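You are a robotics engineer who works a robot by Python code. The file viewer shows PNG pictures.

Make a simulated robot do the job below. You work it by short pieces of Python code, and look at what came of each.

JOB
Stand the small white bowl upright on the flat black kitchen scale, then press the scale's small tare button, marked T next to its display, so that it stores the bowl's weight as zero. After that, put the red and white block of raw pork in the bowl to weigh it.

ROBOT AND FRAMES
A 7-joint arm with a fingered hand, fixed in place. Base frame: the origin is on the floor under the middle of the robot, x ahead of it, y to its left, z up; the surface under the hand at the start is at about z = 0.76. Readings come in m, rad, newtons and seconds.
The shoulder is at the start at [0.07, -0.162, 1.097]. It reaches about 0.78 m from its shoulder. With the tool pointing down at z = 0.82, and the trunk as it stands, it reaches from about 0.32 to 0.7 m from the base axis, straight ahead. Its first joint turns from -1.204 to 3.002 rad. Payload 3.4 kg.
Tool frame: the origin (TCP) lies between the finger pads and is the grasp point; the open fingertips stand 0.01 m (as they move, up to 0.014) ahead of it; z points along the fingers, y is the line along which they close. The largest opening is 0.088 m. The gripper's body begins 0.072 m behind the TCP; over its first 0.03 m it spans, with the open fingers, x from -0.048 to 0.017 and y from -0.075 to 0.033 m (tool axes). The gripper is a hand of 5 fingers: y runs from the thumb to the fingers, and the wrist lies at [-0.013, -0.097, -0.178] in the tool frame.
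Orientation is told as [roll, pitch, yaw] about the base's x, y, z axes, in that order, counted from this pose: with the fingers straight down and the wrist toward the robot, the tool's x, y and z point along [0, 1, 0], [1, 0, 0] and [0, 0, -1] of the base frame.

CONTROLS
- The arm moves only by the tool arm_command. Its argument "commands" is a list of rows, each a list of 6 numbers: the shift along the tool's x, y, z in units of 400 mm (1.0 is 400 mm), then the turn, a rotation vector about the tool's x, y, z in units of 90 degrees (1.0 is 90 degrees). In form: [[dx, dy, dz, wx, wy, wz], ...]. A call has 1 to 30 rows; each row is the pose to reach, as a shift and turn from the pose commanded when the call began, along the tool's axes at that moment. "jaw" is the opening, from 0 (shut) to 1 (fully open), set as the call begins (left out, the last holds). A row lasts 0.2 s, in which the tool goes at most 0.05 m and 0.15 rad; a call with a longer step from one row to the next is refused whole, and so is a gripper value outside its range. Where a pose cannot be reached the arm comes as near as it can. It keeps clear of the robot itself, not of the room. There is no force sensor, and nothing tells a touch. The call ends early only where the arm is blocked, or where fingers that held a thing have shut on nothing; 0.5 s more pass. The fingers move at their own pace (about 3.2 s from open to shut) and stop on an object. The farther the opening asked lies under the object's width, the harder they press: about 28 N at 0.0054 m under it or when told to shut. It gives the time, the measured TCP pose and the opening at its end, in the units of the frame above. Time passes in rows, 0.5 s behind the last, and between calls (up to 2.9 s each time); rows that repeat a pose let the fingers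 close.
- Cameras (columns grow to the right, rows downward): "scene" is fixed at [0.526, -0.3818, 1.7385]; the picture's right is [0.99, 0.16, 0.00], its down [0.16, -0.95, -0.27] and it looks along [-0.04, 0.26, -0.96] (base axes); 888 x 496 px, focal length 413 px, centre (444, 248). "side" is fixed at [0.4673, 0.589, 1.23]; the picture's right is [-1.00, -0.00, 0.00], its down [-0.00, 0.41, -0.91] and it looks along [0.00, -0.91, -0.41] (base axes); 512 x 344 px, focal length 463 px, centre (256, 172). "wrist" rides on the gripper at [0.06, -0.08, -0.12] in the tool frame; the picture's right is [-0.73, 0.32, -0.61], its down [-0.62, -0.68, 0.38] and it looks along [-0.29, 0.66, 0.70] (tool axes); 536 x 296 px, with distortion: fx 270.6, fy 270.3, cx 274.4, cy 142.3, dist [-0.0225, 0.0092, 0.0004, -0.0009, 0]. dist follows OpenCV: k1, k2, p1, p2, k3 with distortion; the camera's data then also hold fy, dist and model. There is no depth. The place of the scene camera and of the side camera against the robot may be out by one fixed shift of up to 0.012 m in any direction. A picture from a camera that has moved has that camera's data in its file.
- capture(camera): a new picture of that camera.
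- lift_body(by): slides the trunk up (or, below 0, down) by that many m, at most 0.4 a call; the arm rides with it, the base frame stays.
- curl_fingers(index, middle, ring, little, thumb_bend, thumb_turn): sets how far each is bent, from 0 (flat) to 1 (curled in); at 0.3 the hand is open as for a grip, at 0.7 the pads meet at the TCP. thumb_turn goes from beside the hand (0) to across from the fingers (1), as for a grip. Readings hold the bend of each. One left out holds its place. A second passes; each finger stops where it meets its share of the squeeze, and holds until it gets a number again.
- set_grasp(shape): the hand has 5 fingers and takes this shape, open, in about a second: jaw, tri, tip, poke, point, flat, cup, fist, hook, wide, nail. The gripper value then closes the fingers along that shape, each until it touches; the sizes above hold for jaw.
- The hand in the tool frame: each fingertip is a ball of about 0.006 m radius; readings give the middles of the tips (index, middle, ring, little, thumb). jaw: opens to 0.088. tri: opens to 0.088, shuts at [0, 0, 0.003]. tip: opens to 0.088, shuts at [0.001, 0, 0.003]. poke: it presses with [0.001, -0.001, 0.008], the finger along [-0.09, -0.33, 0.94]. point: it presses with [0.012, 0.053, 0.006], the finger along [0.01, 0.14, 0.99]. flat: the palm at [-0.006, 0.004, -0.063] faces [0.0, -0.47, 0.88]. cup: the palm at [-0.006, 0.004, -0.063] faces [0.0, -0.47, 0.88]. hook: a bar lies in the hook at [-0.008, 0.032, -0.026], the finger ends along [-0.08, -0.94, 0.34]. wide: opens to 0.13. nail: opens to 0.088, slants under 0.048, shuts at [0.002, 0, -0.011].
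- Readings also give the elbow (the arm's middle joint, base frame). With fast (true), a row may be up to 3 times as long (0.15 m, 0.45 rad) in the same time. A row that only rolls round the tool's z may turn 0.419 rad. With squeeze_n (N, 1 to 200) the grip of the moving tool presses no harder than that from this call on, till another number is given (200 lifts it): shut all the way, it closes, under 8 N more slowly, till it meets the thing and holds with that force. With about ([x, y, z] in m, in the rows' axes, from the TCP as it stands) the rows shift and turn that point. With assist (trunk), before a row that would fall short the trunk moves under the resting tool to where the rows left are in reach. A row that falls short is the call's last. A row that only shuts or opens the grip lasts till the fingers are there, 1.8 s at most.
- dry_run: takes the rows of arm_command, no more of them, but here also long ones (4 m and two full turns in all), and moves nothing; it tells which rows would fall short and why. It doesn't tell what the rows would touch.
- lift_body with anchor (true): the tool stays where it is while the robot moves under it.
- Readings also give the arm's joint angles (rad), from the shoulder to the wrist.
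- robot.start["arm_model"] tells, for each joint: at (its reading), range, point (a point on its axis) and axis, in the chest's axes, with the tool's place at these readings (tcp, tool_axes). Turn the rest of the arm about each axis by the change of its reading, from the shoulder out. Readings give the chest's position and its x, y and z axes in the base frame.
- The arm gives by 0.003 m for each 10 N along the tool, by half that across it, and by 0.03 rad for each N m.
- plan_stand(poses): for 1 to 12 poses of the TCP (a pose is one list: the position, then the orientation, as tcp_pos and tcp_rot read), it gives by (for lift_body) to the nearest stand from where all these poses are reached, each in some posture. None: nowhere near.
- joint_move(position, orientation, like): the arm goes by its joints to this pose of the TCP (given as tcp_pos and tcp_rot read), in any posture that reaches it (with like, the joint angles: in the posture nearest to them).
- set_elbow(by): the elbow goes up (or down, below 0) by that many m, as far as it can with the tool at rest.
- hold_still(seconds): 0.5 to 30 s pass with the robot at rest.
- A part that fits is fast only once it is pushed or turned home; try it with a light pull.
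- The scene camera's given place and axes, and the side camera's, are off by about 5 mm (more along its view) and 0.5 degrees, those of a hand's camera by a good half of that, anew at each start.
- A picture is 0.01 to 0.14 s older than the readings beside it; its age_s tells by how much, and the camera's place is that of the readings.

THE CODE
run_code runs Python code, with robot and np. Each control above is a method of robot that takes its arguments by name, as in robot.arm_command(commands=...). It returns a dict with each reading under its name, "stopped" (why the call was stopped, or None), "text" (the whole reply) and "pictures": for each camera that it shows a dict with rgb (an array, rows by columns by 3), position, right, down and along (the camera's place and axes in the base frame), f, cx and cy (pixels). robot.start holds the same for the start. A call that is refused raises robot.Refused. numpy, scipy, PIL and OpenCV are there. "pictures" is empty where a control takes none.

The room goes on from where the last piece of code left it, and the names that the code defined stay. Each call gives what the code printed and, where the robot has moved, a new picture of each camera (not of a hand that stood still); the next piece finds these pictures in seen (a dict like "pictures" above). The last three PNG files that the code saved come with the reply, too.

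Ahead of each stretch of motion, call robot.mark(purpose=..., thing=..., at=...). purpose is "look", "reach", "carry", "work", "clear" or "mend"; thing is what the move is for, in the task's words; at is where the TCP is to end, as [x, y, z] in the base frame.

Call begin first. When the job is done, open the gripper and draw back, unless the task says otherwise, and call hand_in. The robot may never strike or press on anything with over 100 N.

Request:
begin()

```text
The code runs in /workdir/runs/start0.
t: 0.0
tcp_pos: [0.5259, -0.1566, 1.0703]
tcp_rot: [0.002, -0.001, -0.002]
finger_gap: 0.0877
shape: jaw
bend: [0.3, 0.3, 0.3, 0.3, 0.3, 0.97]
fingertips: [[0.0048, 0.0488, 0.002], [-0.0087, 0.0497, 0.0031], [-0.023, 0.051, -0.0002], [-0.0361, 0.0482, -0.016], [0.0002, -0.05, 0.0007]]
joint angles: [2.016, 0.845, -1.63, 1.859, -1.761, 1.41, -2.107]
elbow: [0.2752, -0.3754, 1.1929]
trunk travel left (down, up): [-0.583, 0.357]
chest position: [0.0013, -0.0011, 1.0964]
chest axes: [[1.0, 0.0, -0.0008], [0.0, 1.0, 0.0017], [0.0008, -0.0017, 1.0]]
at 0 s; pictures: scene, wrist, side
```

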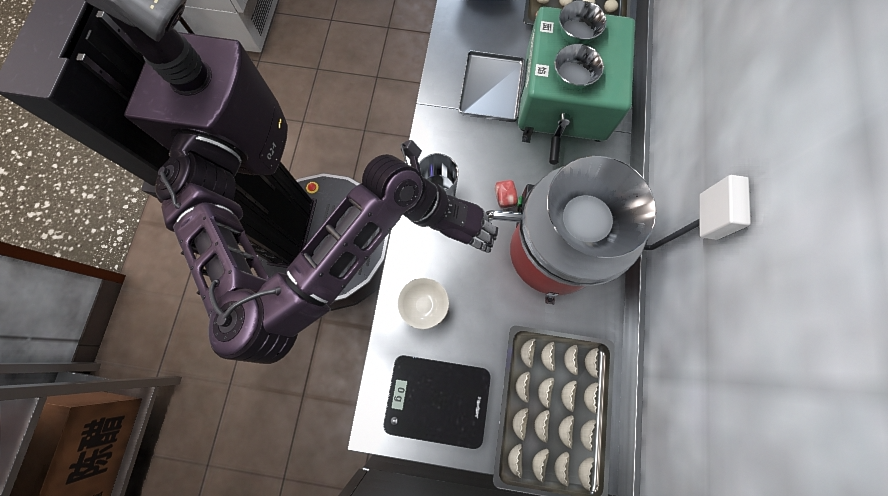

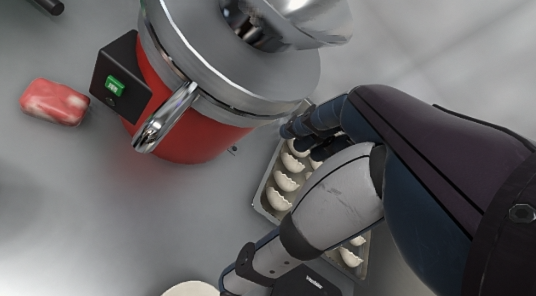

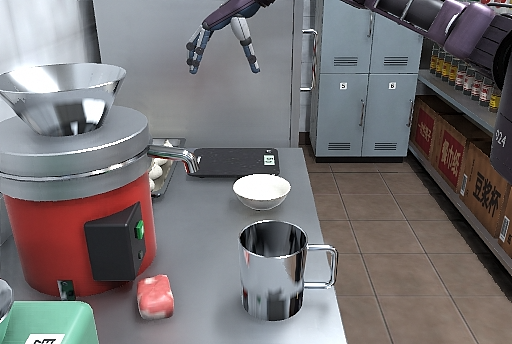

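```python
from PIL import Image
import cv2
S=robot.start
print(S.keys())
for k,v in S.items():
    if k not in('pictures','text'): print(k,v)
for c,p in S['pictures'].items():
    print(c,{k:v for k,v in p.items() if k!='rgb'})
def crop(p,box,s,name):
    im=Image.fromarray(p['rgb'] if isinstance(p,dict) else p).crop(box); im=im.resize((im.width*s,im.height*s),Image.BICUBIC); im.save(name)
P0=S['pictures']
crop(P0['scene'],(370,260,520,460),6,'a.png')
crop(P0['side'],(170,130,320,230),7,'b.png')
crop(P0['scene'],(390,130,560,270),6,'c.png')
```

```text
dict_keys(['stopped', 'text', 't', 'tcp_pos', 'tcp_rot', 'finger_gap', 'shape', 'bend', 'fingertips', 'joint angles', 'elbow', 'trunk travel left (down, up)', 'chest position', 'chest axes', 'pictures', 'arm_model'])
stopped None
t 0.0
tcp_pos [0.5259, -0.1566, 1.0703]
tcp_rot [0.002, -0.001, -0.002]
finger_gap 0.0877
shape jaw
bend [0.3, 0.3, 0.3, 0.3, 0.3, 0.97]
fingertips [[0.0048, 0.0488, 0.002], [-0.0087, 0.0497, 0.0031], [-0.023, 0.051, -0.0002], [-0.0361, 0.0482, -0.016], [0.0002, -0.05, 0.0007]]
joint angles [2.016, 0.845, -1.63, 1.859, -1.761, 1.41, -2.107]
elbow [0.2752, -0.3754, 1.1929]
trunk travel left (down, up) [-0.583, 0.357]
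chest position [0.0013, -0.0011, 1.0964]
chest axes [[1.0, 0.0, -0.0008], [0.0, 1.0, 0.0017], [0.0008, -0.0017, 1.0]]
arm_model {'at': [2.01568, 0.84474, -1.62961, 1.85895, -1.76104, 1.41092, -2.10731], 'range': [[-1.15192, 2.96706], [-0.40143, 2.56563], [-2.56563, 2.56563], [0.03491, 2.51327], [-2.86234, 2.86234], [-1.41372, 1.41372], [-3.00197, 3.00197]], 'point': [[0.0691, -0.0932, 0.0002], [0.0691, -0.1598, 0.0003], [0.1247, -0.229, 0.027], [0.2742, -0.3717, 0.0968], [0.338, -0.3159, 0.1214], [0.4267, -0.1653, 0.1525], [0.4598, -0.1655, 0.1086]], 'axis': [[0.0, -1.0, 0.0017], [0.4311, -0.0016, -0.9023], [0.5991, -0.7472, 0.2875], [-0.3907, 0.0407, 0.9196], [0.4998, 0.8483, 0.1748], [-0.6852, 0.5108, -0.5192], [0.6026, -0.0029, -0.7981]], 'slides': [False, False, False, False, False, False, False], 'tcp': [0.5238, -0.1533, -0.0253], 'tool_axes': [[0.0014, 1.0, -0.0026], [1.0, -0.0014, 0.001], [0.001, -0.0026, -1.0]]}
scene {'position': array([ 0.526 , -0.3818,  1.7385]), 'right': array([0.9867, 0.1628, 0.    ]), 'down': array([ 0.157 , -0.951 , -0.2664]), 'along': array([-0.0434,  0.2628, -0.9639]), 'f': 413.2, 'cx': 444.0, 'cy': 248.0, 'age_s': 0.08}
wrist {'position': array([ 0.4457, -0.0977,  1.191 ]), 'right': array([ 0.3231, -0.7271,  0.6058]), 'down': array([-0.6824, -0.6225, -0.3832]), 'along': array([ 0.6557, -0.2895, -0.6973]), 'f': 270.6, 'cx': 274.4, 'cy': 142.3, 'fy': 270.3, 'dist': array([-0.0225,  0.0092,  0.0004, -0.0009,  0.    ]), 'model': 'radial', 'age_s': 0.024}
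side {'position': array([0.4673, 0.589 , 1.23  ]), 'right': array([-1.e+00, -6.e-04,  0.e+00]), 'down': array([-2.000e-04,  4.130e-01, -9.107e-01]), 'along': array([ 5.000e-04, -9.107e-01, -4.130e-01]), 'f': 462.9, 'cx': 256.0, 'cy': 172.0, 'age_s': 0.045}
at 0 s; pictures: a.png, b.png, c.png
```

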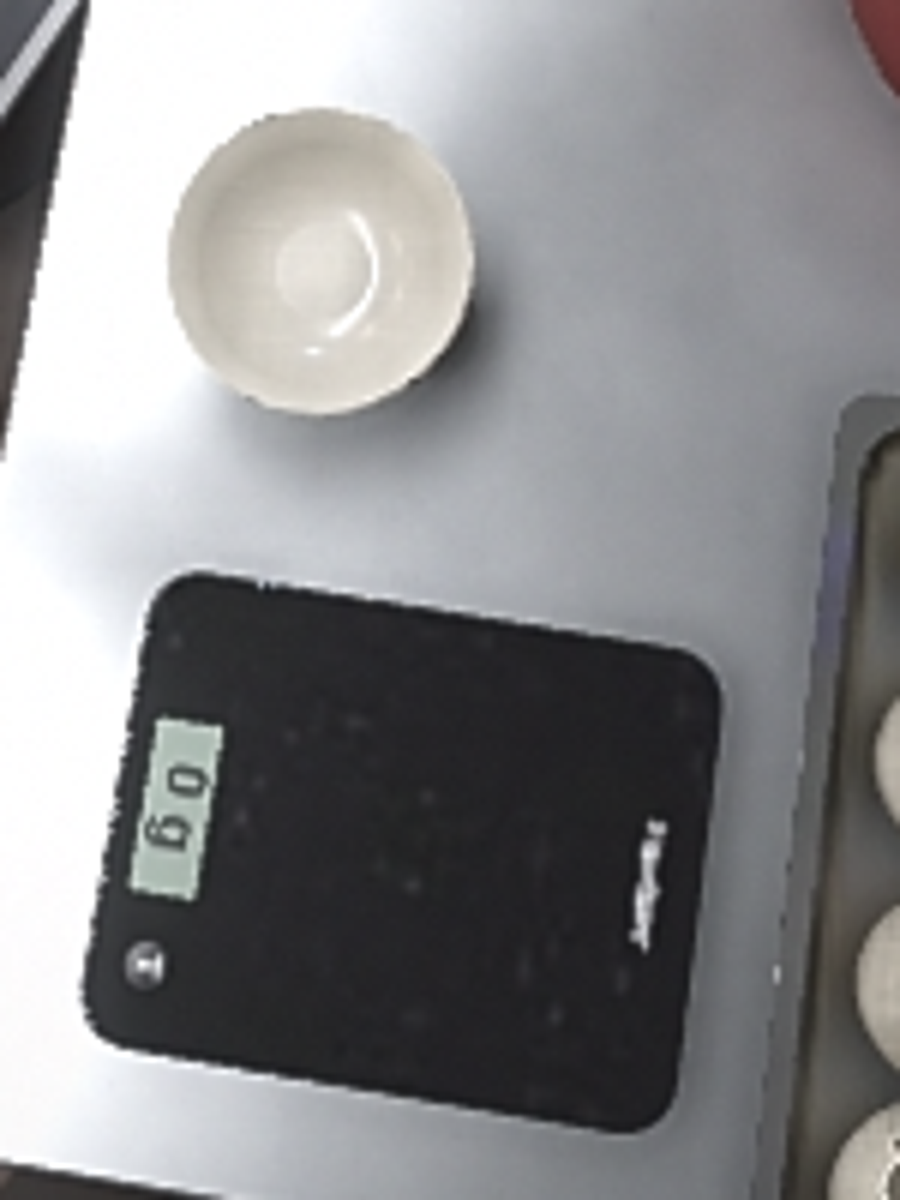

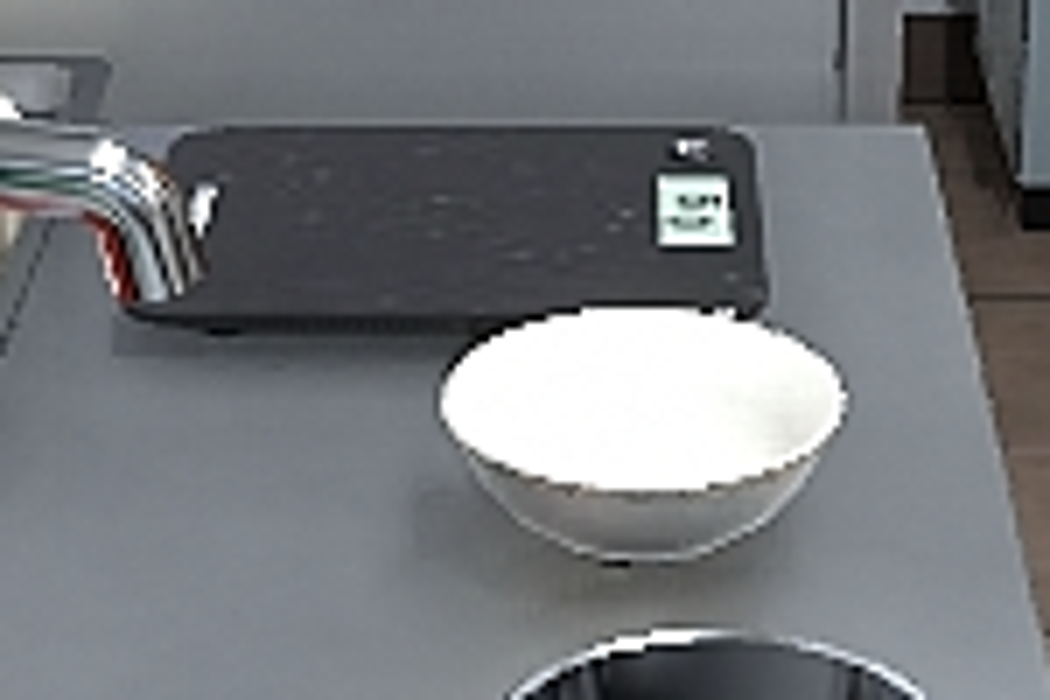

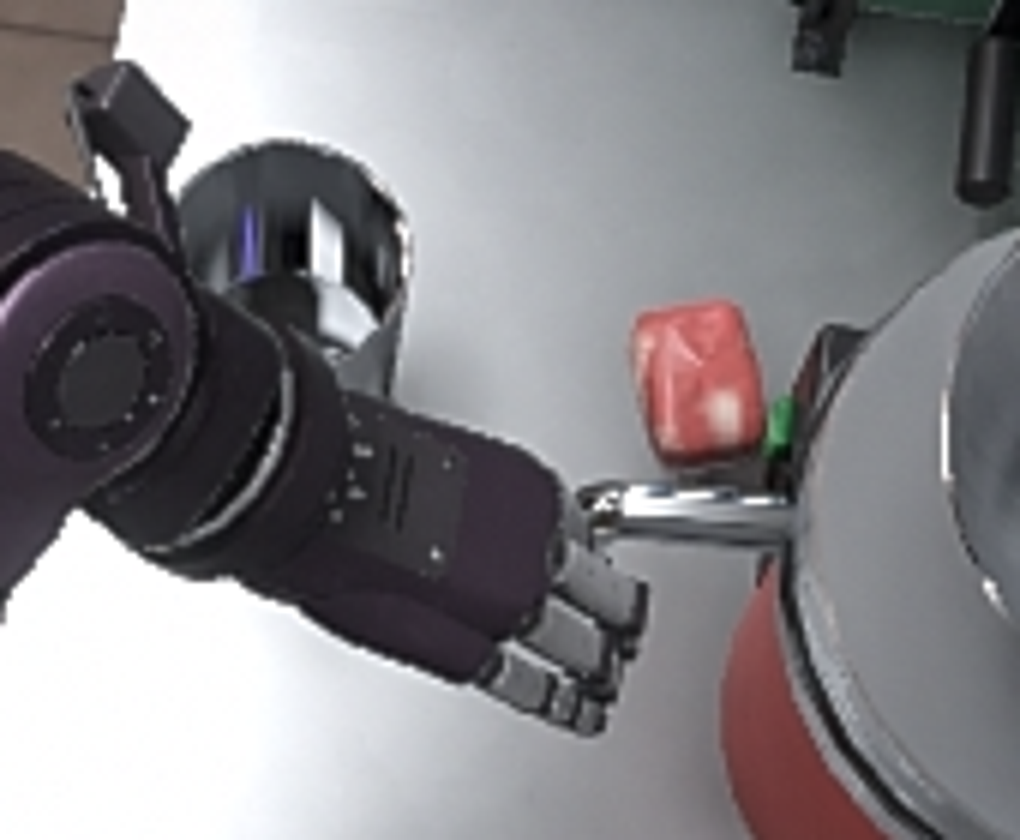

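```python
def ray(p,u,v):
    if 'dist' in p:
        K=np.array([[p['f'],0,p['cx']],[0,p['fy'],p['cy']],[0,0,1]])
        x,y=cv2.undistortPoints(np.array([[[u,v]]],float),K,np.array(p['dist'])).ravel()
    else: x,y=(u-p['cx'])/p['f'],(v-p['cy'])/p['f']
    d=np.array(p['along'])+x*np.array(p['right'])+y*np.array(p['down'])
    return np.array(p['position']),d/np.linalg.norm(d)
def onz(p,u,v,z):
    o,d=ray(p,u,v); return o+d*(z-o[2])/d[2]
def tri(*obs):
    A=np.zeros((3,3));b=np.zeros(3);R=[ray(*o) for o in obs]
    for o,d in R:
        M=np.eye(3)-np.outer(d,d);A+=M;b+=M@o
    x=np.linalg.solve(A,b)
    return x.round(4),[round(float(np.linalg.norm(np.cross(x-o,d))),4) for o,d in R]
def proj(p,X):
    X=np.atleast_2d(X)-p['position'];c=np.stack([X@p['right'],X@p['down'],X@p['along']],1)
    if 'dist' in p:
        K=np.array([[p['f'],0,p['cx']],[0,p['fy'],p['cy']],[0,0,1]])
        return cv2.projectPoints(c,np.zeros(3),np.zeros(3),K,np.array(p['dist']))[0].reshape(-1,2)
    return c[:,:2]/c[:,2:]*p['f']+[p['cx'],p['cy']]
sc,sd,wr=P0['scene'],P0['side'],P0['wrist']
A=lambda x,y:(sc,370+x/6,260+y/6)
B=lambda x,y:(sd,170+x/7,130+y/7)
print('T',tri(A(146,965),B(692,150)))
print('disp',tri(A(157,717),B(735,245)),tri(A(223,727),B(657,245)),tri(A(197,901),B(657,175)),tri(A(131,892),B(730,175)))
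print('bowl',tri(A(321,261),B(643,399)))
for z in (.80,.81,.82):
    print(z,[onz(*A(*q),z).round(4) for q in [(168,261),(474,261),(321,107),(321,415)]])
    print(z,[onz(*B(*q),z).round(4) for q in [(439,400),(848,400),(643,305),(643,494)]])
crop(sd,(110,190,350,335),5,'a.png')
crop(wr,(0,20,240,180),5,'b.png')
crop(sd,(160,0,300,100),7,'c.png')
```

```text
T (array([ 0.4377, -0.5188,  0.7855]), [0.0029, 0.0029])
disp (array([ 0.425 , -0.4353,  0.7838]), [0.003, 0.003]) (array([ 0.4507, -0.4348,  0.7841]), [0.0018, 0.0018]) (array([ 0.4513, -0.4949,  0.7854]), [0.0033, 0.0033]) (array([ 0.426 , -0.4958,  0.7849]), [0.0044, 0.0044])
bowl (array([ 0.4577, -0.2638,  0.8093]), [0.002, 0.002])
0.8 [array([ 0.4019, -0.272 ,  0.8   ]), array([ 0.5163, -0.2532,  0.8   ]), array([ 0.4487, -0.2042,  0.8   ]), array([ 0.4692, -0.3191,  0.8   ])]
0.8 [array([ 0.5166, -0.2822,  0.8   ]), array([ 0.3941, -0.2823,  0.8   ]), array([ 0.4547, -0.3507,  0.8   ]), array([ 0.4562, -0.2222,  0.8   ])]
0.81 [array([ 0.4033, -0.2732,  0.81  ]), array([ 0.5164, -0.2545,  0.81  ]), array([ 0.4495, -0.2061,  0.81  ]), array([ 0.4698, -0.3197,  0.81  ])]
0.81 [array([ 0.5155, -0.262 ,  0.81  ]), array([ 0.3958, -0.2621,  0.81  ]), array([ 0.455 , -0.3288,  0.81  ]), array([ 0.4564, -0.2034,  0.81  ])]
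0.82 [array([ 0.4046, -0.2744,  0.82  ]), array([ 0.5165, -0.2559,  0.82  ]), array([ 0.4503, -0.208 ,  0.82  ]), array([ 0.4704, -0.3204,  0.82  ])]
0.82 [array([ 0.5143, -0.2417,  0.82  ]), array([ 0.3975, -0.2418,  0.82  ]), array([ 0.4553, -0.307 ,  0.82  ]), array([ 0.4567, -0.1845,  0.82  ])]
at 0 s; pictures: a.png, b.png, c.png
```

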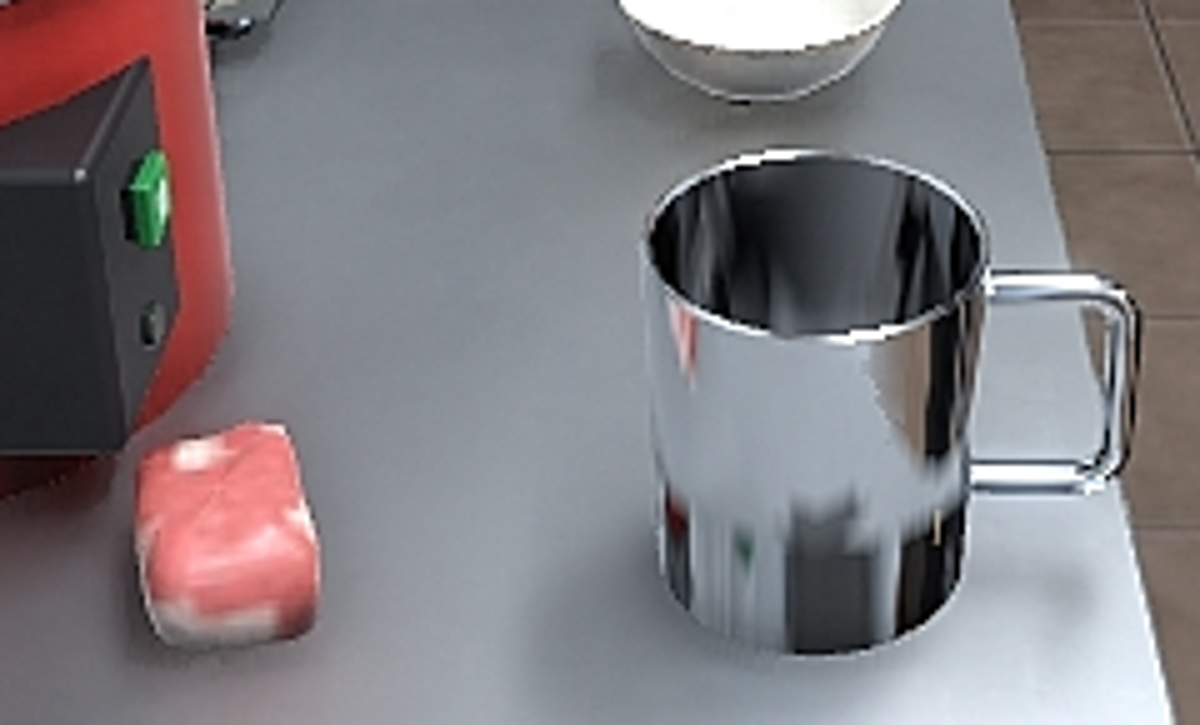

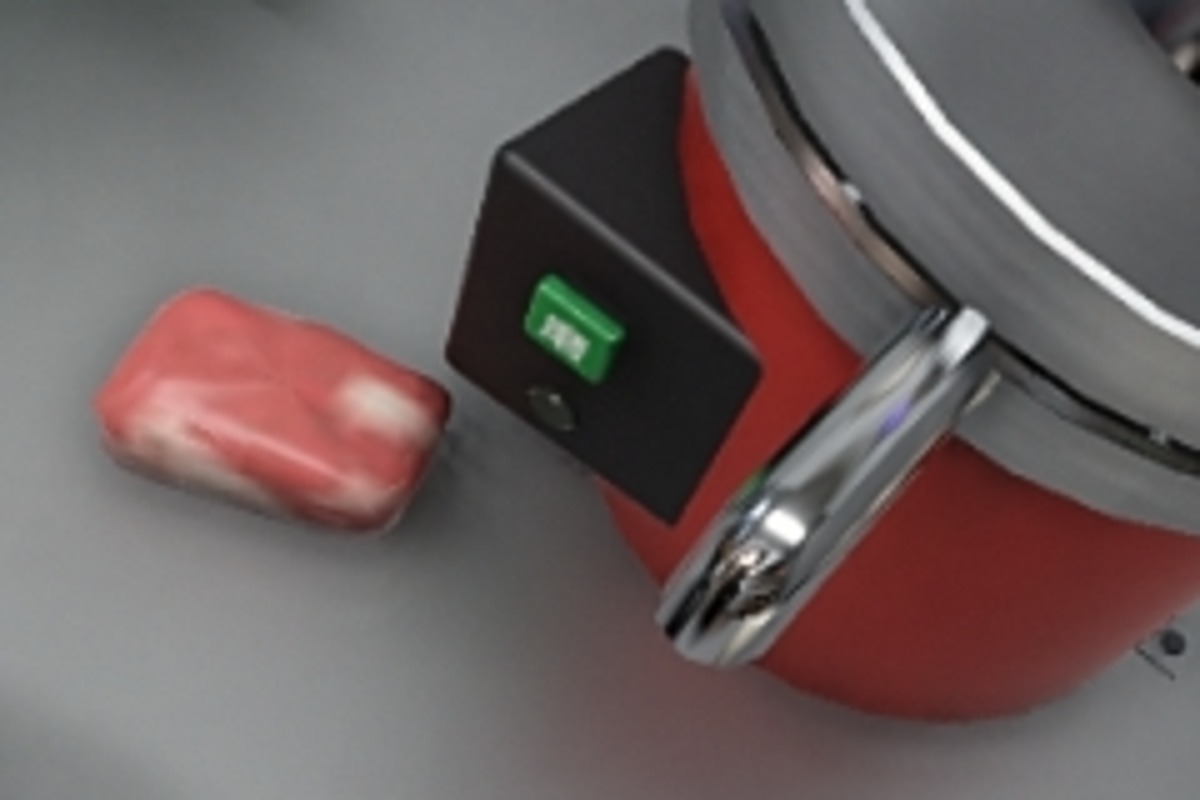

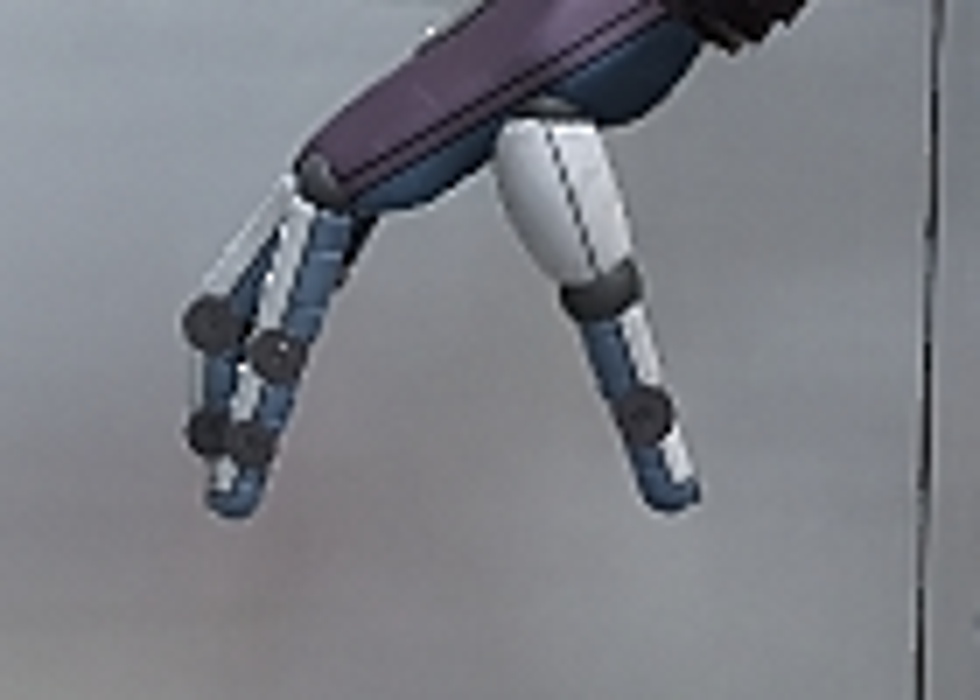

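```python
from scipy.spatial.transform import Rotation as Rot, Slerp
R0=np.array([[0,1,0],[1,0,0],[0,0,-1.]]).T
def Rof(rpy): return Rot.from_euler('xyz',rpy).as_matrix()@R0
def rpyof(R): return Rot.from_matrix(R@R0.T).as_euler('xyz')
def tips(r): return np.array(r['tcp_pos'])+np.array(r['fingertips'])@Rof(r['tcp_rot']).T
T=tips(S);print(T.round(4))
print((proj(sd,T)-[160,0])*7)
print((proj(sc,T)-[390,130])*6)
print(proj(wr,T))
C=lambda x,y:(sc,390+x/6,130+y/6)
D=lambda x,y:(sd,110+x/5,190+y/5)
W=lambda x,y:(wr,x/5,20+y/5)
print('fat spot',tri(C(724,410),D(198,453)),tri(C(724,410),W(378,405)),tri(D(198,453),W(378,405)))
print('green',tri(D(160,198),W(565,337)),tri(C(778,425),D(160,198)))
print('box corner top',tri(D(80,175),W(503,155)), 'bot',tri(D(122,450),W(446,358)),'top2',tri(D(148,60),W(762,365)))
print('spout',tri(B(160,295),W(705,640)),tri(C(590,510),B(170,270)))
for n,q in [('sc',[C(640,318),C(735,300),C(765,445),C(660,462)]),('sd',[D(140,455),D(285,425),D(318,540),D(145,560)]),('wr',[W(195,288),W(450,395),W(385,490),W(100,400)])]:
    print(n,[onz(*o,.79).round(3) for o in q])
print('pork base',[onz(*D(*q),.76).round(3) for q in [(160,645),(310,635)]],[onz(*W(*q),.76).round(3) for q in [(110,460),(360,535)]])
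print('mug',tri(C(295,250),D(818,245)),onz(*D(818,660),.76))
print('scale',[onz(*A(*q),.785).round(3) for q in [(155,563),(728,655),(668,1142),(75,1040)]])
print('table corner',tri((sc,348.5,450),B(925,127)))
print('bowl foot',onz(*B(643,566),.76))
```

```text
[[ 0.5747 -0.1519  1.0684]
 [ 0.5756 -0.1654  1.0672]
 [ 0.5769 -0.1797  1.0705]
 [ 0.574  -0.1928  1.0863]
 [ 0.4759 -0.1563  1.0696]]
[[204.5898305  510.08098938]
 [208.77614503 502.27363547]
 [210.51165107 475.36567295]
 [225.73620066 397.40577012]
 [636.53545437 500.76495024]]
[[624.96023205 593.7039677 ]
 [621.31532201 640.19652364]
 [620.45033565 685.67313286]
 [610.45785361 713.78563308]
 [279.34430468 553.1574974 ]]
[[284.28889459 131.67385033]
 [297.34485451 143.62005362]
 [314.86911761 153.06511089]
 [343.37835081 159.52523721]
 [227.31546865 280.51365825]]
fat spot (array([0.6253, 0.0262, 0.7965]), [0.0013, 0.0013]) (array([0.622 , 0.0174, 0.8216]), [0.0022, 0.0022]) (array([0.6299, 0.0266, 0.7986]), [0.0038, 0.0038])
green (array([ 0.641 , -0.0073,  0.8663]), [0.0029, 0.0029]) (array([ 0.638 , -0.0064,  0.8652]), [0.0003, 0.0003])
box corner top (array([0.6535, 0.0241, 0.8931]), [0.0026, 0.0026]) bot (array([0.6526, 0.0259, 0.7993]), [0.0038, 0.0038]) top2 (array([ 0.6515, -0.0469,  0.8925]), [0.0036, 0.0036])
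spout (array([ 0.5702, -0.0826,  0.9261]), [0.0021, 0.0021]) (array([ 0.5668, -0.0779,  0.9336]), [0.0018, 0.0018])
sc [array([0.585, 0.064, 0.79 ]), array([0.623, 0.078, 0.79 ]), array([0.643, 0.016, 0.79 ]), array([0.602, 0.002, 0.79 ])]
sd [array([0.646, 0.019, 0.79 ]), array([0.605, 0.004, 0.79 ]), array([0.586, 0.058, 0.79 ]), array([0.634, 0.066, 0.79 ])]
wr [array([0.635, 0.079, 0.79 ]), array([0.653, 0.021, 0.79 ]), array([0.62 , 0.011, 0.79 ]), array([0.597, 0.068, 0.79 ])]
pork base [array([0.632, 0.067, 0.76 ]), array([0.59 , 0.063, 0.76 ])] [array([0.597, 0.067, 0.76 ]), array([0.617, 0.014, 0.76 ])]
mug (array([0.4446, 0.0314, 0.8728]), [0.0019, 0.0019]) [0.44235262 0.07334409 0.76      ]
scale [array([ 0.417, -0.382,  0.785]), array([ 0.632, -0.379,  0.785]), array([ 0.633, -0.546,  0.785]), array([ 0.421, -0.547,  0.785])]
table corner (array([ 0.3469, -0.5953,  0.764 ]), [0.0056, 0.0056])
bowl foot [ 0.4556136  -0.25223232  0.76      ]
at 0 s; pictures: none, as the robot has not moved
```

```python
from scipy.optimize import least_squares
def avg(cam,n=4):
    ps=[robot.capture(camera=cam)['pictures'][cam] for _ in range(n)]
    p=dict(ps[0]);p['rgb']=np.mean([q['rgb'] for q in ps],0).astype(np.uint8);return p
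def overlay(p,box,s,name,curves=(),pts=(),gamma=1):
    a=(255*(p['rgb']/255.)**gamma).astype(np.uint8)
    im=Image.fromarray(a).crop(box); im=np.array(im.resize((im.width*s,im.height*s),Image.BICUBIC))
    for c in curves:
        q=((proj(p,c)-box[:2])*s).round().astype(np.int32);cv2.polylines(im,[q],False,(255,0,0),1)
    for c in pts:
        q=((proj(p,c)-box[:2])*s).round().astype(int)[0];cv2.circle(im,tuple(int(i) for i in q),4,(0,255,0),-1)
    Image.fromarray(im).save(name)
def circ(c,r,z):
    a=np.linspace(0,2*np.pi,80);return np.stack([c[0]+r*np.cos(a),c[1]+r*np.sin(a),0*a+z],1)
c=(0.4556,-0.264)
prof=[(0.0595,.81),(0.054,.798),(0.047,.786),(0.036,.774),(0.025,.763)]
overlay(sd,(222,165,302,220),14,'a.png',[circ(c,*q) for q in prof])
overlay(sd,(222,165,302,220),14,'b.png')
overlay(sc,(390,270,460,340),12,'c.png',gamma=2.5)
AM=S['arm_model']
def fk(q):
    R=np.eye(3);t=np.zeros(3);pts=[]
    for i in range(7):
        p=np.array(AM['point'][i]);a=np.array(AM['axis'][i]);a/=np.linalg.norm(a)
        pts.append(R@p+t)
        Ri=Rot.from_rotvec(a*(q[i]-AM['at'][i])).as_matrix()
        t=R@(p-Ri@p)+t;R=R@Ri
    return R@np.array(AM['tcp'])+t,R@np.array(AM['tool_axes']).T,np.array(pts)
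def Rt(yaw,tx=0,ty=0):
    return Rot.from_euler('z',yaw,degrees=True).as_matrix()@R0@Rot.from_euler('x',tx,degrees=True).as_matrix()@Rot.from_euler('y',ty,degrees=True).as_matrix()
for yaw in (0,-30,-60,-90):
    R=Rt(yaw,33);u=np.array([np.cos(np.radians(yaw)),np.sin(np.radians(yaw)),0])
    ps=[np.array([.464,-.264,.794])+.049*u,np.array([.545,-.463,.82])+.049*u,np.array([.545,-.463,.88])+.07*u]
    print(yaw,R[:,2].round(2),robot.plan_stand(poses=[list(p)+list(rpyof(R)) for p in ps])['text'])
```

```text
0 [-0.54  0.   -0.84] by: None
-30 [-0.47  0.27 -0.84] by: None
-60 [-0.27  0.47 -0.84] by: None
-90 [-0.    0.54 -0.84] by: None
at 0 s; pictures: scene, wrist, side, a.png, b.png, c.png
```

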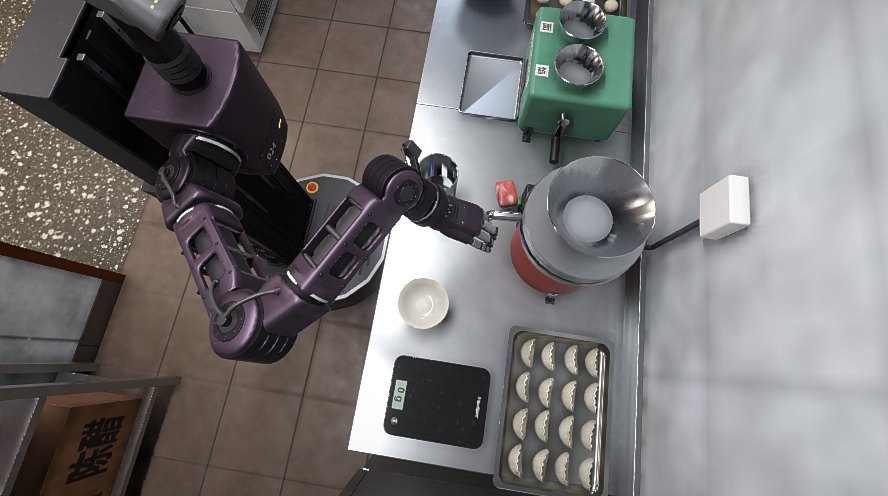

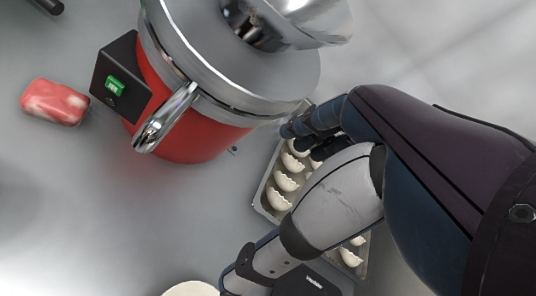

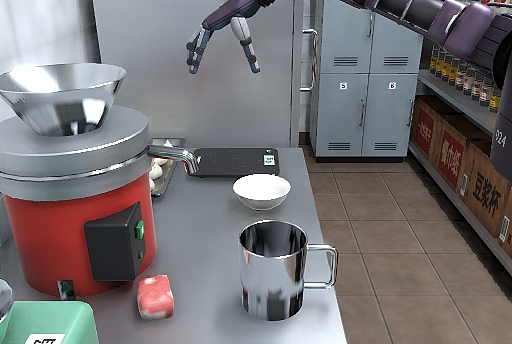

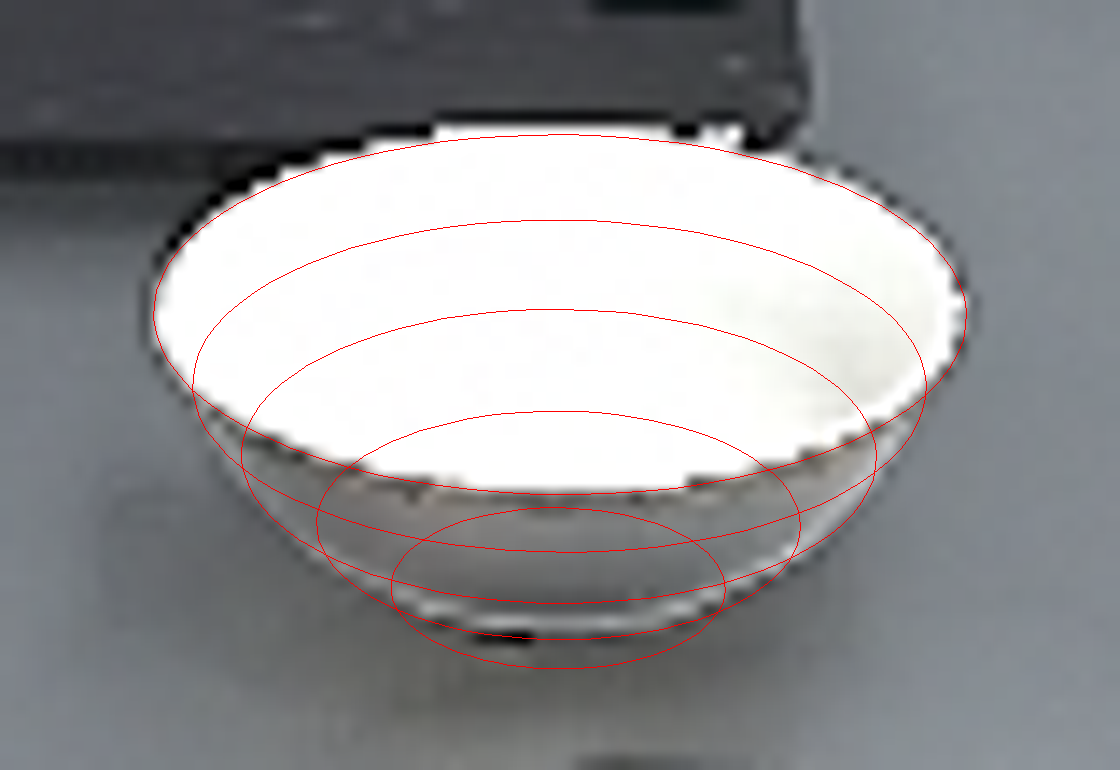

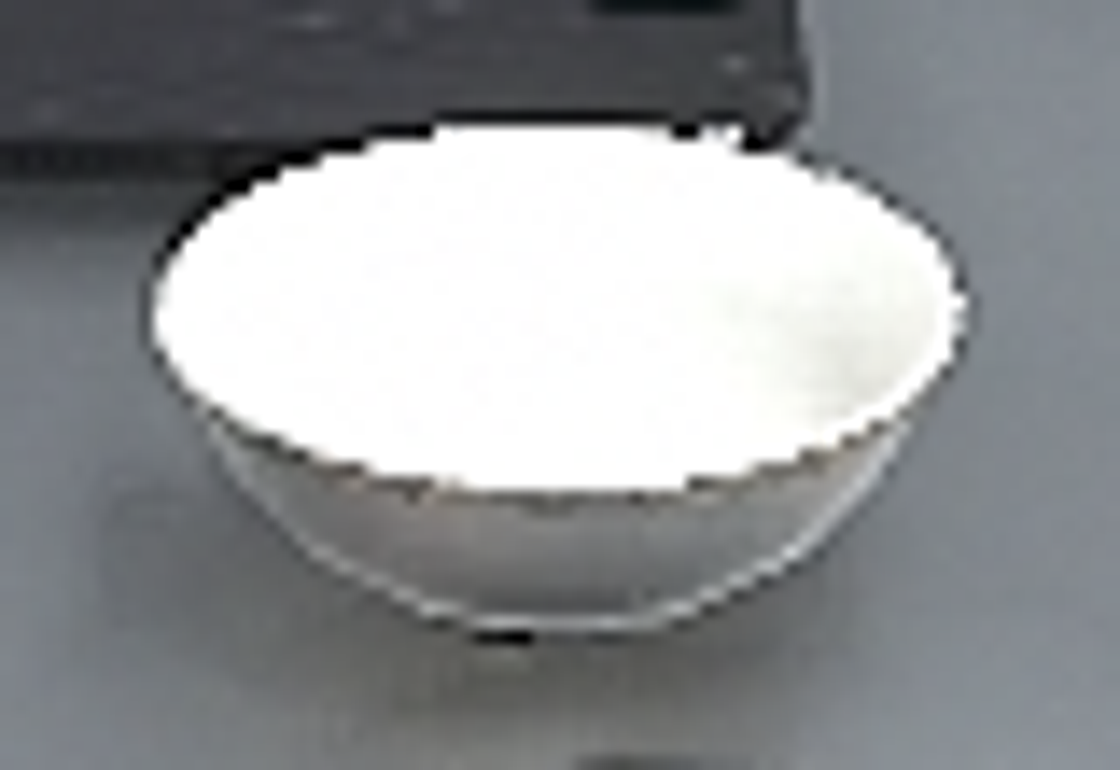

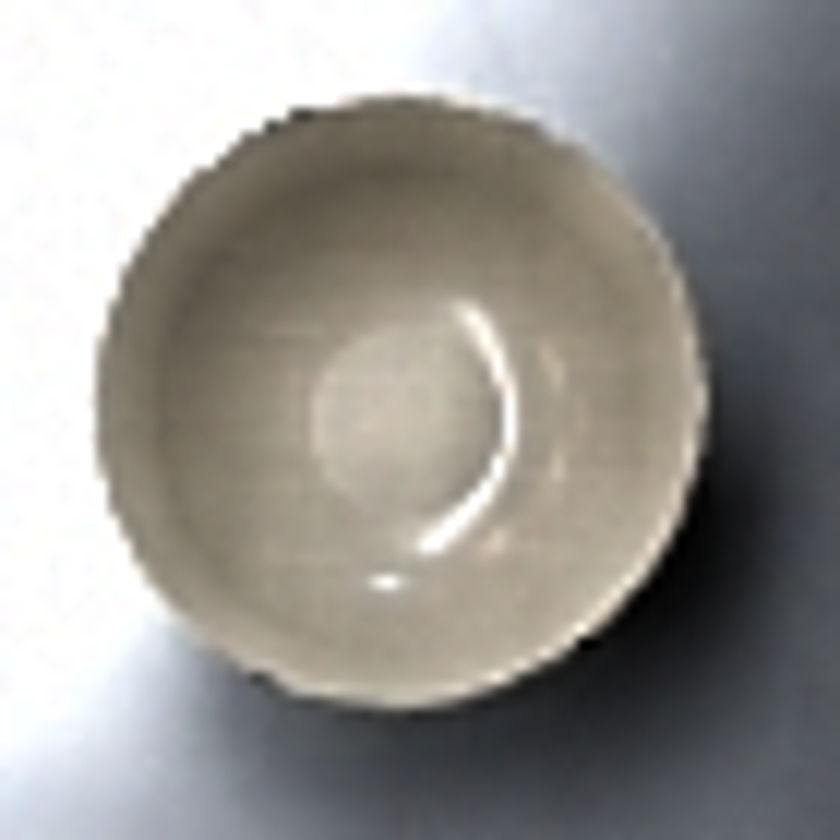

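```python
lo,hi=np.array(AM['range']).T
CH=np.array(S['chest position']);CA=np.array(S['chest axes']).T
def ik(p,R,q0,dz=0):
    def f(q):
        a,b,_=fk(q);a=CA@a+CH+[0,0,dz];b=CA@b
        return np.r_[(a-p)*10,Rot.from_matrix(b@R.T).as_rotvec()*2,(q-q0)*.01]
    r=least_squares(f,np.clip(q0,lo+1e-4,hi-1e-4),bounds=(lo,hi));e=f(r.x)
    return r.x,np.linalg.norm(e[:3])/10,np.linalg.norm(e[3:6])/2
q0=np.array(AM['at'])
for yaw,tx,ty,sg in [(-90,33,25,1),(-110,33,20,1),(-110,33,30,1),(-70,30,35,1),(45,33,-20,1),(60,33,-10,1),(60,33,-25,1),(30,30,-25,1),(90,33,0,1),(0,-35,0,-1),(-20,-35,0,-1)]:
  for dz in (0,.08):
    R=Rt(yaw,tx,ty);u=sg*np.array([np.cos(np.radians(yaw)),np.sin(np.radians(yaw)),0])
    ps=[np.array([.464,-.264,.794])+.049*u,np.array([.545,-.463,.82])+.049*u,np.array([.545,-.463,.87])+.07*u]
    q=q0;o=[]
    for p in ps:
        q,e,er=ik(p,R,q,dz);o.append((q.round(2).tolist(),round(e,3),round(er,3)))
    print(yaw,tx,ty,dz,'wrist',(R@[-.013,-.097,-.178]).round(2));[print('    ',x[0],float(x[1]),float(x[2])) for x in o]
```

```text
-90 33 25 0 wrist [-0.09 -0.    0.18]
     [1.42, 1.31, -1.83, 1.97, -2.13, 1.05, -0.46] 0.0 0.0
     [1.34, 1.16, -1.58, 0.95, -1.56, 0.98, -1.52] 0.0 0.0
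     [1.45, 1.16, -1.56, 0.87, -1.55, 1.11, -1.61] 0.0 0.0
-90 33 25 0.08 wrist [-0.09 -0.    0.18]
     [1.14, 1.21, -1.75, 1.82, -2.29, 0.9, -0.38] 0.0 0.0
     [1.06, 1.02, -1.34, 0.73, -1.58, 0.87, -1.64] 0.0 0.0
     [1.16, 1.07, -1.33, 0.72, -1.58, 0.98, -1.7] 0.0 0.0
-110 33 20 0 wrist [-0.07  0.02  0.19]
     [1.43, 1.27, -1.82, 2.03, -2.1, 1.23, -0.12] 0.0 0.0
     [1.41, 1.2, -1.67, 1.1, -1.69, 1.08, -1.05] 0.0 0.0
     [1.52, 1.24, -1.64, 1.09, -1.69, 1.21, -1.13] 0.0 0.0
-110 33 20 0.08 wrist [-0.07  0.02  0.19]
     [1.16, 1.18, -1.76, 1.88, -2.26, 1.08, -0.06] 0.0 0.0
     [1.13, 1.09, -1.52, 0.93, -1.71, 0.93, -1.1] 0.0 0.0
     [1.23, 1.17, -1.49, 0.99, -1.71, 1.04, -1.15] 0.0 0.0
-110 33 30 0 wrist [-0.09  0.04  0.18]
     [1.33, 1.28, -1.78, 2.12, -2.33, 1.27, 0.13] 0.0 0.0
     [1.36, 1.28, -1.65, 1.29, -1.87, 0.96, -0.76] 0.0 0.0
     [1.46, 1.33, -1.61, 1.29, -1.83, 1.08, -0.87] 0.0 0.0
-110 33 30 0.08 wrist [-0.09  0.04  0.18]
     [1.04, 1.18, -1.69, 1.95, -2.51, 1.14, 0.19] 0.0 0.0
     [1.08, 1.17, -1.52, 1.13, -1.91, 0.8, -0.76] 0.0 0.0
     [1.16, 1.26, -1.48, 1.19, -1.87, 0.9, -0.85] 0.0 0.0
-70 30 35 0 wrist [-0.11 -0.02  0.17]
     [1.36, 1.34, -1.82, 1.94, -2.25, 0.81, -0.67] 0.0 0.0
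     [1.2, 1.14, -1.39, 0.85, -1.42, 0.85, -1.96] 0.0 0.0
     [1.33, 1.1, -1.37, 0.71, -1.42, 1.0, -2.05] 0.0 0.0
-70 30 35 0.08 wrist [-0.11 -0.02  0.17]
     [1.02, 1.23, -1.66, 1.77, -2.44, 0.68, -0.58] 0.0 0.0
     [0.93, 0.94, -0.99, 0.54, -1.51, 0.82, -2.19] 0.0 0.0
     [1.08, 0.94, -1.0, 0.44, -1.54, 0.94, -2.25] 0.0 0.0
45 33 -20 0 wrist [-0.03  0.04  0.2 ]
     [1.79, 0.71, -2.28, 1.72, -1.83, 0.96, -3.0] 0.0 0.0
     [1.88, 0.84, -2.57, 1.45, -2.05, 0.64, -3.0] 0.03 0.344
     [1.99, 0.81, -2.57, 1.49, -1.99, 0.72, -3.0] 0.035 0.381
45 33 -20 0.08 wrist [-0.03  0.04  0.2 ]
     [1.47, 0.7, -2.1, 1.58, -2.02, 0.95, -3.0] 0.0 0.0
     [1.67, 0.77, -2.57, 1.27, -2.05, 0.47, -3.0] 0.026 0.292
     [1.79, 0.77, -2.57, 1.35, -2.02, 0.57, -3.0] 0.029 0.323
60 33 -10 0 wrist [-0.01  0.02  0.2 ]
     [1.95, 0.6, -2.57, 1.81, -1.74, 0.7, -3.0] 0.011 0.114
     [1.89, 0.88, -2.57, 1.55, -2.14, 0.62, -3.0] 0.042 0.487
     [2.02, 0.85, -2.57, 1.62, -2.05, 0.72, -3.0] 0.047 0.516
60 33 -10 0.08 wrist [-0.01  0.02  0.2 ]
     [1.73, 0.54, -2.57, 1.64, -1.81, 0.59, -3.0] 0.007 0.079
     [1.68, 0.82, -2.57, 1.38, -2.18, 0.43, -3.0] 0.035 0.425
     [1.81, 0.82, -2.57, 1.48, -2.12, 0.55, -3.0] 0.039 0.451
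60 33 -25 0 wrist [-0.05  0.04  0.19]
     [1.95, 0.62, -2.55, 1.88, -1.98, 0.73, -3.0] 0.0 0.0
     [1.87, 0.92, -2.57, 1.57, -2.39, 0.56, -3.0] 0.03 0.363
     [1.99, 0.89, -2.57, 1.65, -2.3, 0.67, -3.0] 0.036 0.404
60 33 -25 0.08 wrist [-0.05  0.04  0.19]
     [1.6, 0.67, -2.34, 1.73, -2.19, 0.79, -3.0] 0.0 0.0
     [1.66, 0.85, -2.57, 1.37, -2.4, 0.36, -3.0] 0.021 0.277
     [1.8, 0.85, -2.57, 1.49, -2.35, 0.49, -3.0] 0.025 0.318
30 30 -25 0 wrist [-0.03  0.05  0.19]
     [1.62, 0.77, -2.03, 1.71, -2.02, 1.17, -2.81] 0.0 0.0
     [1.86, 0.8, -2.57, 1.31, -1.88, 0.66, -3.0] 0.022 0.236
     [1.97, 0.77, -2.57, 1.34, -1.84, 0.73, -3.0] 0.027 0.278
30 30 -25 0.08 wrist [-0.03  0.05  0.19]
     [1.45, 0.69, -2.08, 1.56, -2.12, 1.02, -2.74] 0.0 0.0
     [1.64, 0.72, -2.57, 1.14, -1.86, 0.5, -3.0] 0.02 0.201
     [1.76, 0.72, -2.57, 1.2, -1.85, 0.58, -3.0] 0.023 0.233
90 33 0 0 wrist [0.01 0.02 0.2 ]
     [1.95, 0.61, -2.57, 2.03, -2.02, 0.73, -3.0] 0.032 0.315
     [1.83, 0.96, -2.57, 1.69, -2.5, 0.56, -3.0] 0.063 0.713
     [2.0, 0.9, -2.57, 1.84, -2.32, 0.77, -3.0] 0.071 0.736
90 33 0 0.08 wrist [0.01 0.02 0.2 ]
     [1.72, 0.58, -2.57, 1.85, -2.14, 0.62, -3.0] 0.025 0.272
     [1.61, 0.93, -2.57, 1.42, -2.67, 0.19, -3.0] 0.046 0.615
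     [1.78, 0.91, -2.57, 1.66, -2.49, 0.51, -3.0] 0.056 0.653
0 -35 0 0 wrist [-0.18 -0.01  0.09]
     [-0.44, 0.44, 0.22, 2.29, -2.86, 0.61, -2.91] 0.0 0.0
     [-0.32, 1.24, 0.02, 1.6, -2.47, 0.03, -2.58] 0.0 0.0
     [-0.74, 1.29, 0.49, 1.76, -2.36, 0.1, -2.6] 0.0 0.0
0 -35 0 0.08 wrist [-0.18 -0.01  0.09]
     [-0.45, 0.39, 0.13, 2.02, -2.86, 0.33, -3.0] 0.001 0.008
     [-0.1, 1.09, -0.25, 1.37, -2.64, -0.12, -2.53] 0.0 0.0
     [-0.4, 1.17, 0.06, 1.58, -2.61, -0.02, -2.5] 0.0 0.0
-20 -35 0 0 wrist [-0.18  0.05  0.09]
     [1.84, 0.88, -2.57, 2.32, -2.86, 1.41, -0.88] 0.032 0.358
     [-0.11, 0.65, 0.33, 1.84, -2.86, 0.66, -2.73] 0.0 0.0
     [-0.16, 0.71, 0.41, 2.02, -2.81, 0.83, -2.7] 0.0 0.0
-20 -35 0 0.08 wrist [-0.18  0.05  0.09]
     [1.58, 0.67, -2.57, 2.05, -2.86, 1.41, -0.7] 0.036 0.407
     [-0.09, 0.51, 0.31, 1.61, -2.86, 0.43, -2.9] 0.0 0.0
     [-0.16, 0.53, 0.39, 1.84, -2.85, 0.6, -2.86] 0.0 0.0
at 0 s; pictures: none, as the robot has not moved
```

```python
from scipy.interpolate import PchipInterpolator
cur=dict(p=np.array(S['tcp_pos']),R=Rof(S['tcp_rot']));last=S
def plan(wps,v=.035,w=.11,nmin=2):
    P=np.array([cur['p']]+[np.array(a,float) for a,_ in wps]);Rs=[cur['R']]+[b for _,b in wps]
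    RV=np.array([Rot.from_matrix(cur['R'].T@r).as_rotvec() for r in Rs])
    d=[max(np.linalg.norm(P[i+1]-P[i])/v,Rot.from_matrix(Rs[i].T@Rs[i+1]).magnitude()/w,1e-3) for i in range(len(wps))]
    s=np.r_[0,np.cumsum(d)];f=PchipInterpolator(s,np.c_[P,RV])
    n=max(nmin,int(np.ceil(s[-1]*1.25)))
    while True:
        t=(np.arange(n)+.5)/n;vel=np.minimum(1,np.minimum(t,1-t)/.2);u=np.r_[0,np.cumsum(vel)]/vel.sum()*s[-1]
        X=f(u)
        if np.linalg.norm(np.diff(X[:,:3],axis=0),axis=1).max()<.048 and np.linalg.norm(np.diff(X[:,3:],axis=0),axis=1).max()<.145: break
        n+=1
    X=X[1:]
    return np.c_[(X[:,:3]-cur['p'])@cur['R']/.4,X[:,3:]/(np.pi/2)].tolist(),X
def show(r):
    for k in('stopped','t','tcp_pos','tcp_rot','finger_gap','bend','fingertips','joint angles','elbow','chest position'): print(k,r.get(k))
def go(wps,v=.035,w=.11,nmin=2,**kw):
    global last
    rows,X=plan(wps,v,w,nmin)
    r=robot.arm_command(commands=rows,**kw);last=r
    cur['p']=np.array(wps[-1][0],float);cur['R']=wps[-1][1]
    print('rows',len(rows),'err',(np.array(r['tcp_pos'])-cur['p']).round(4),Rot.from_matrix(Rof(r['tcp_rot'])@cur['R'].T).as_rotvec().round(3))
    if r['stopped']: print(r['text']);cur['p']=np.array(r['tcp_pos']);cur['R']=Rof(r['tcp_rot'])
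    show(r);return r
def U(yaw): return np.array([np.cos(np.radians(yaw)),np.sin(np.radians(yaw)),0])
Z=np.array([0,0,1.])
yg=-75;Rg=Rt(yg,33,22)
G=np.array([.464,-.264,.794])+.049*U(yg)
pre=G+.055*(np.cos(np.radians(25))*Z+np.sin(np.radians(25))*U(yg))
rows,X=plan([(pre,Rg)]);d=robot.dry_run(commands=rows);print(pre,d['text'])
```

```text
[ 0.48269812 -0.33378235  0.84384693] every row is in reach
fingertips at the last pose, as now bent (base frame): [[0.497, -0.372, 0.818], [0.484, -0.373, 0.812], [0.47, -0.375, 0.81], [0.454, -0.383, 0.82], [0.471, -0.292, 0.871]]
at 0 s; pictures: scene, wrist, side
```

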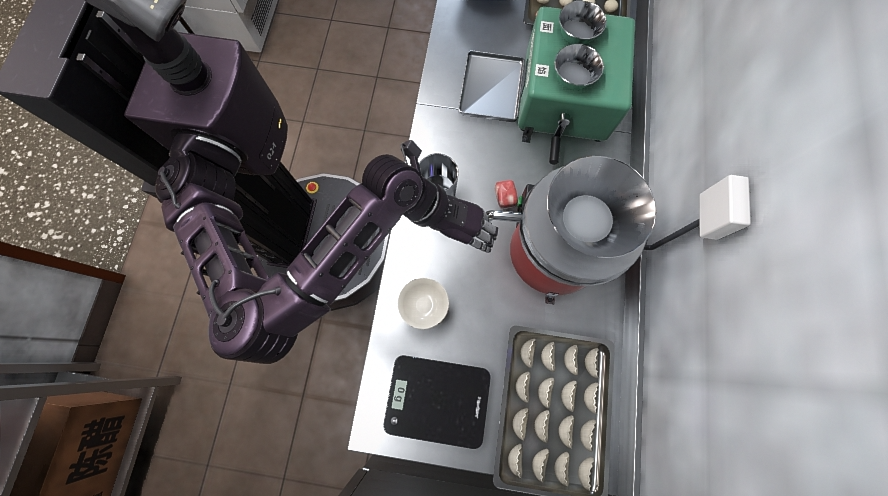

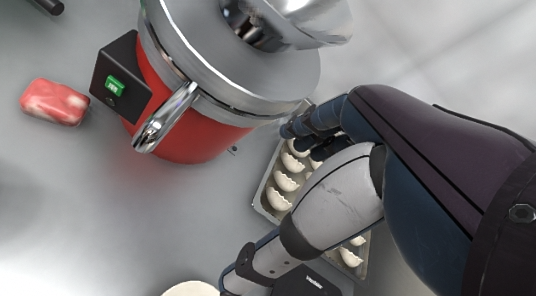

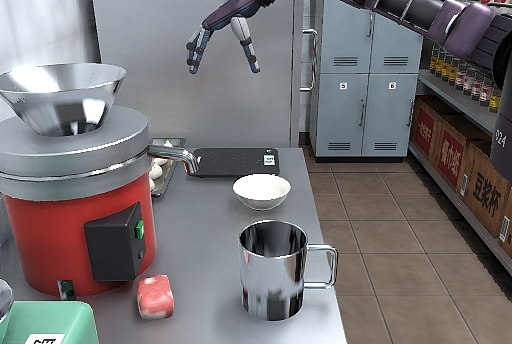

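```python
robot.mark(purpose='reach',thing='small white bowl',at=G.tolist())
r1=go([(pre,Rg)],jaw=.4)
```

```text
rows 18 err [-0.0016 -0.      0.0004] [ 0.    -0.     0.002]
stopped None
t 4.6
tcp_pos [0.4811, -0.3338, 0.8442]
tcp_rot [0.384, 0.576, -1.307]
finger_gap 0.0346
bend [0.54, 0.54, 0.54, 0.54, 0.55, 1.0]
fingertips [[0.0044, 0.0237, 0.0045], [-0.0094, 0.0244, 0.0029], [-0.0227, 0.0239, -0.0006], [-0.0364, 0.0261, -0.0102], [-0.0004, -0.0253, 0.0023]]
joint angles [1.798, 1.311, -2.068, 1.827, -1.787, 1.023, -1.026]
elbow [0.175, -0.4539, 1.105]
chest position [0.0016, -0.0029, 1.0963]
at 5 s; pictures: scene, wrist, side
```

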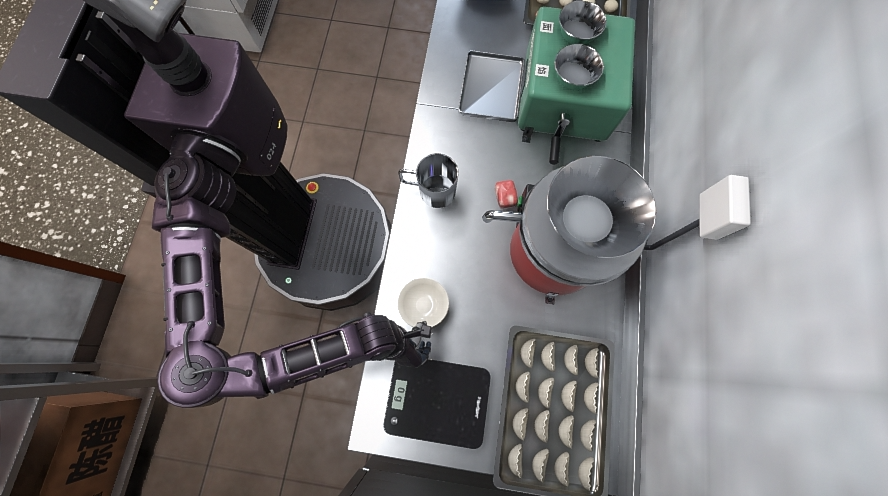

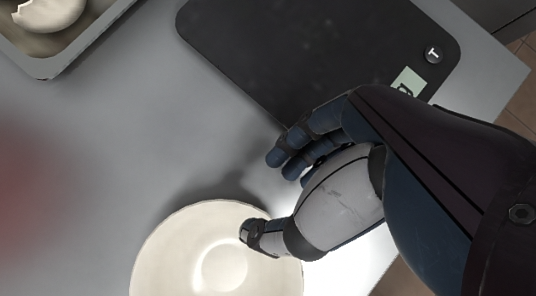

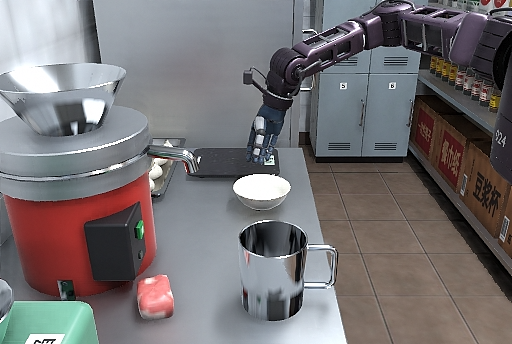

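```python
P1=dict(seen);w1=P1['wrist']
overlay(w1,(110,120,350,296),5,'a.png',[circ((.464,-.264),.058,.808)],tips(r1))
overlay(w1,(370,10,536,120),7,'b.png')
overlay(P1['side'],(220,90,310,215),8,'c.png',[],tips(r1))
print(w1['position'])
```

```text
[ 0.4928 -0.337   1.0008]
at 5 s; pictures: a.png, b.png, c.png
```

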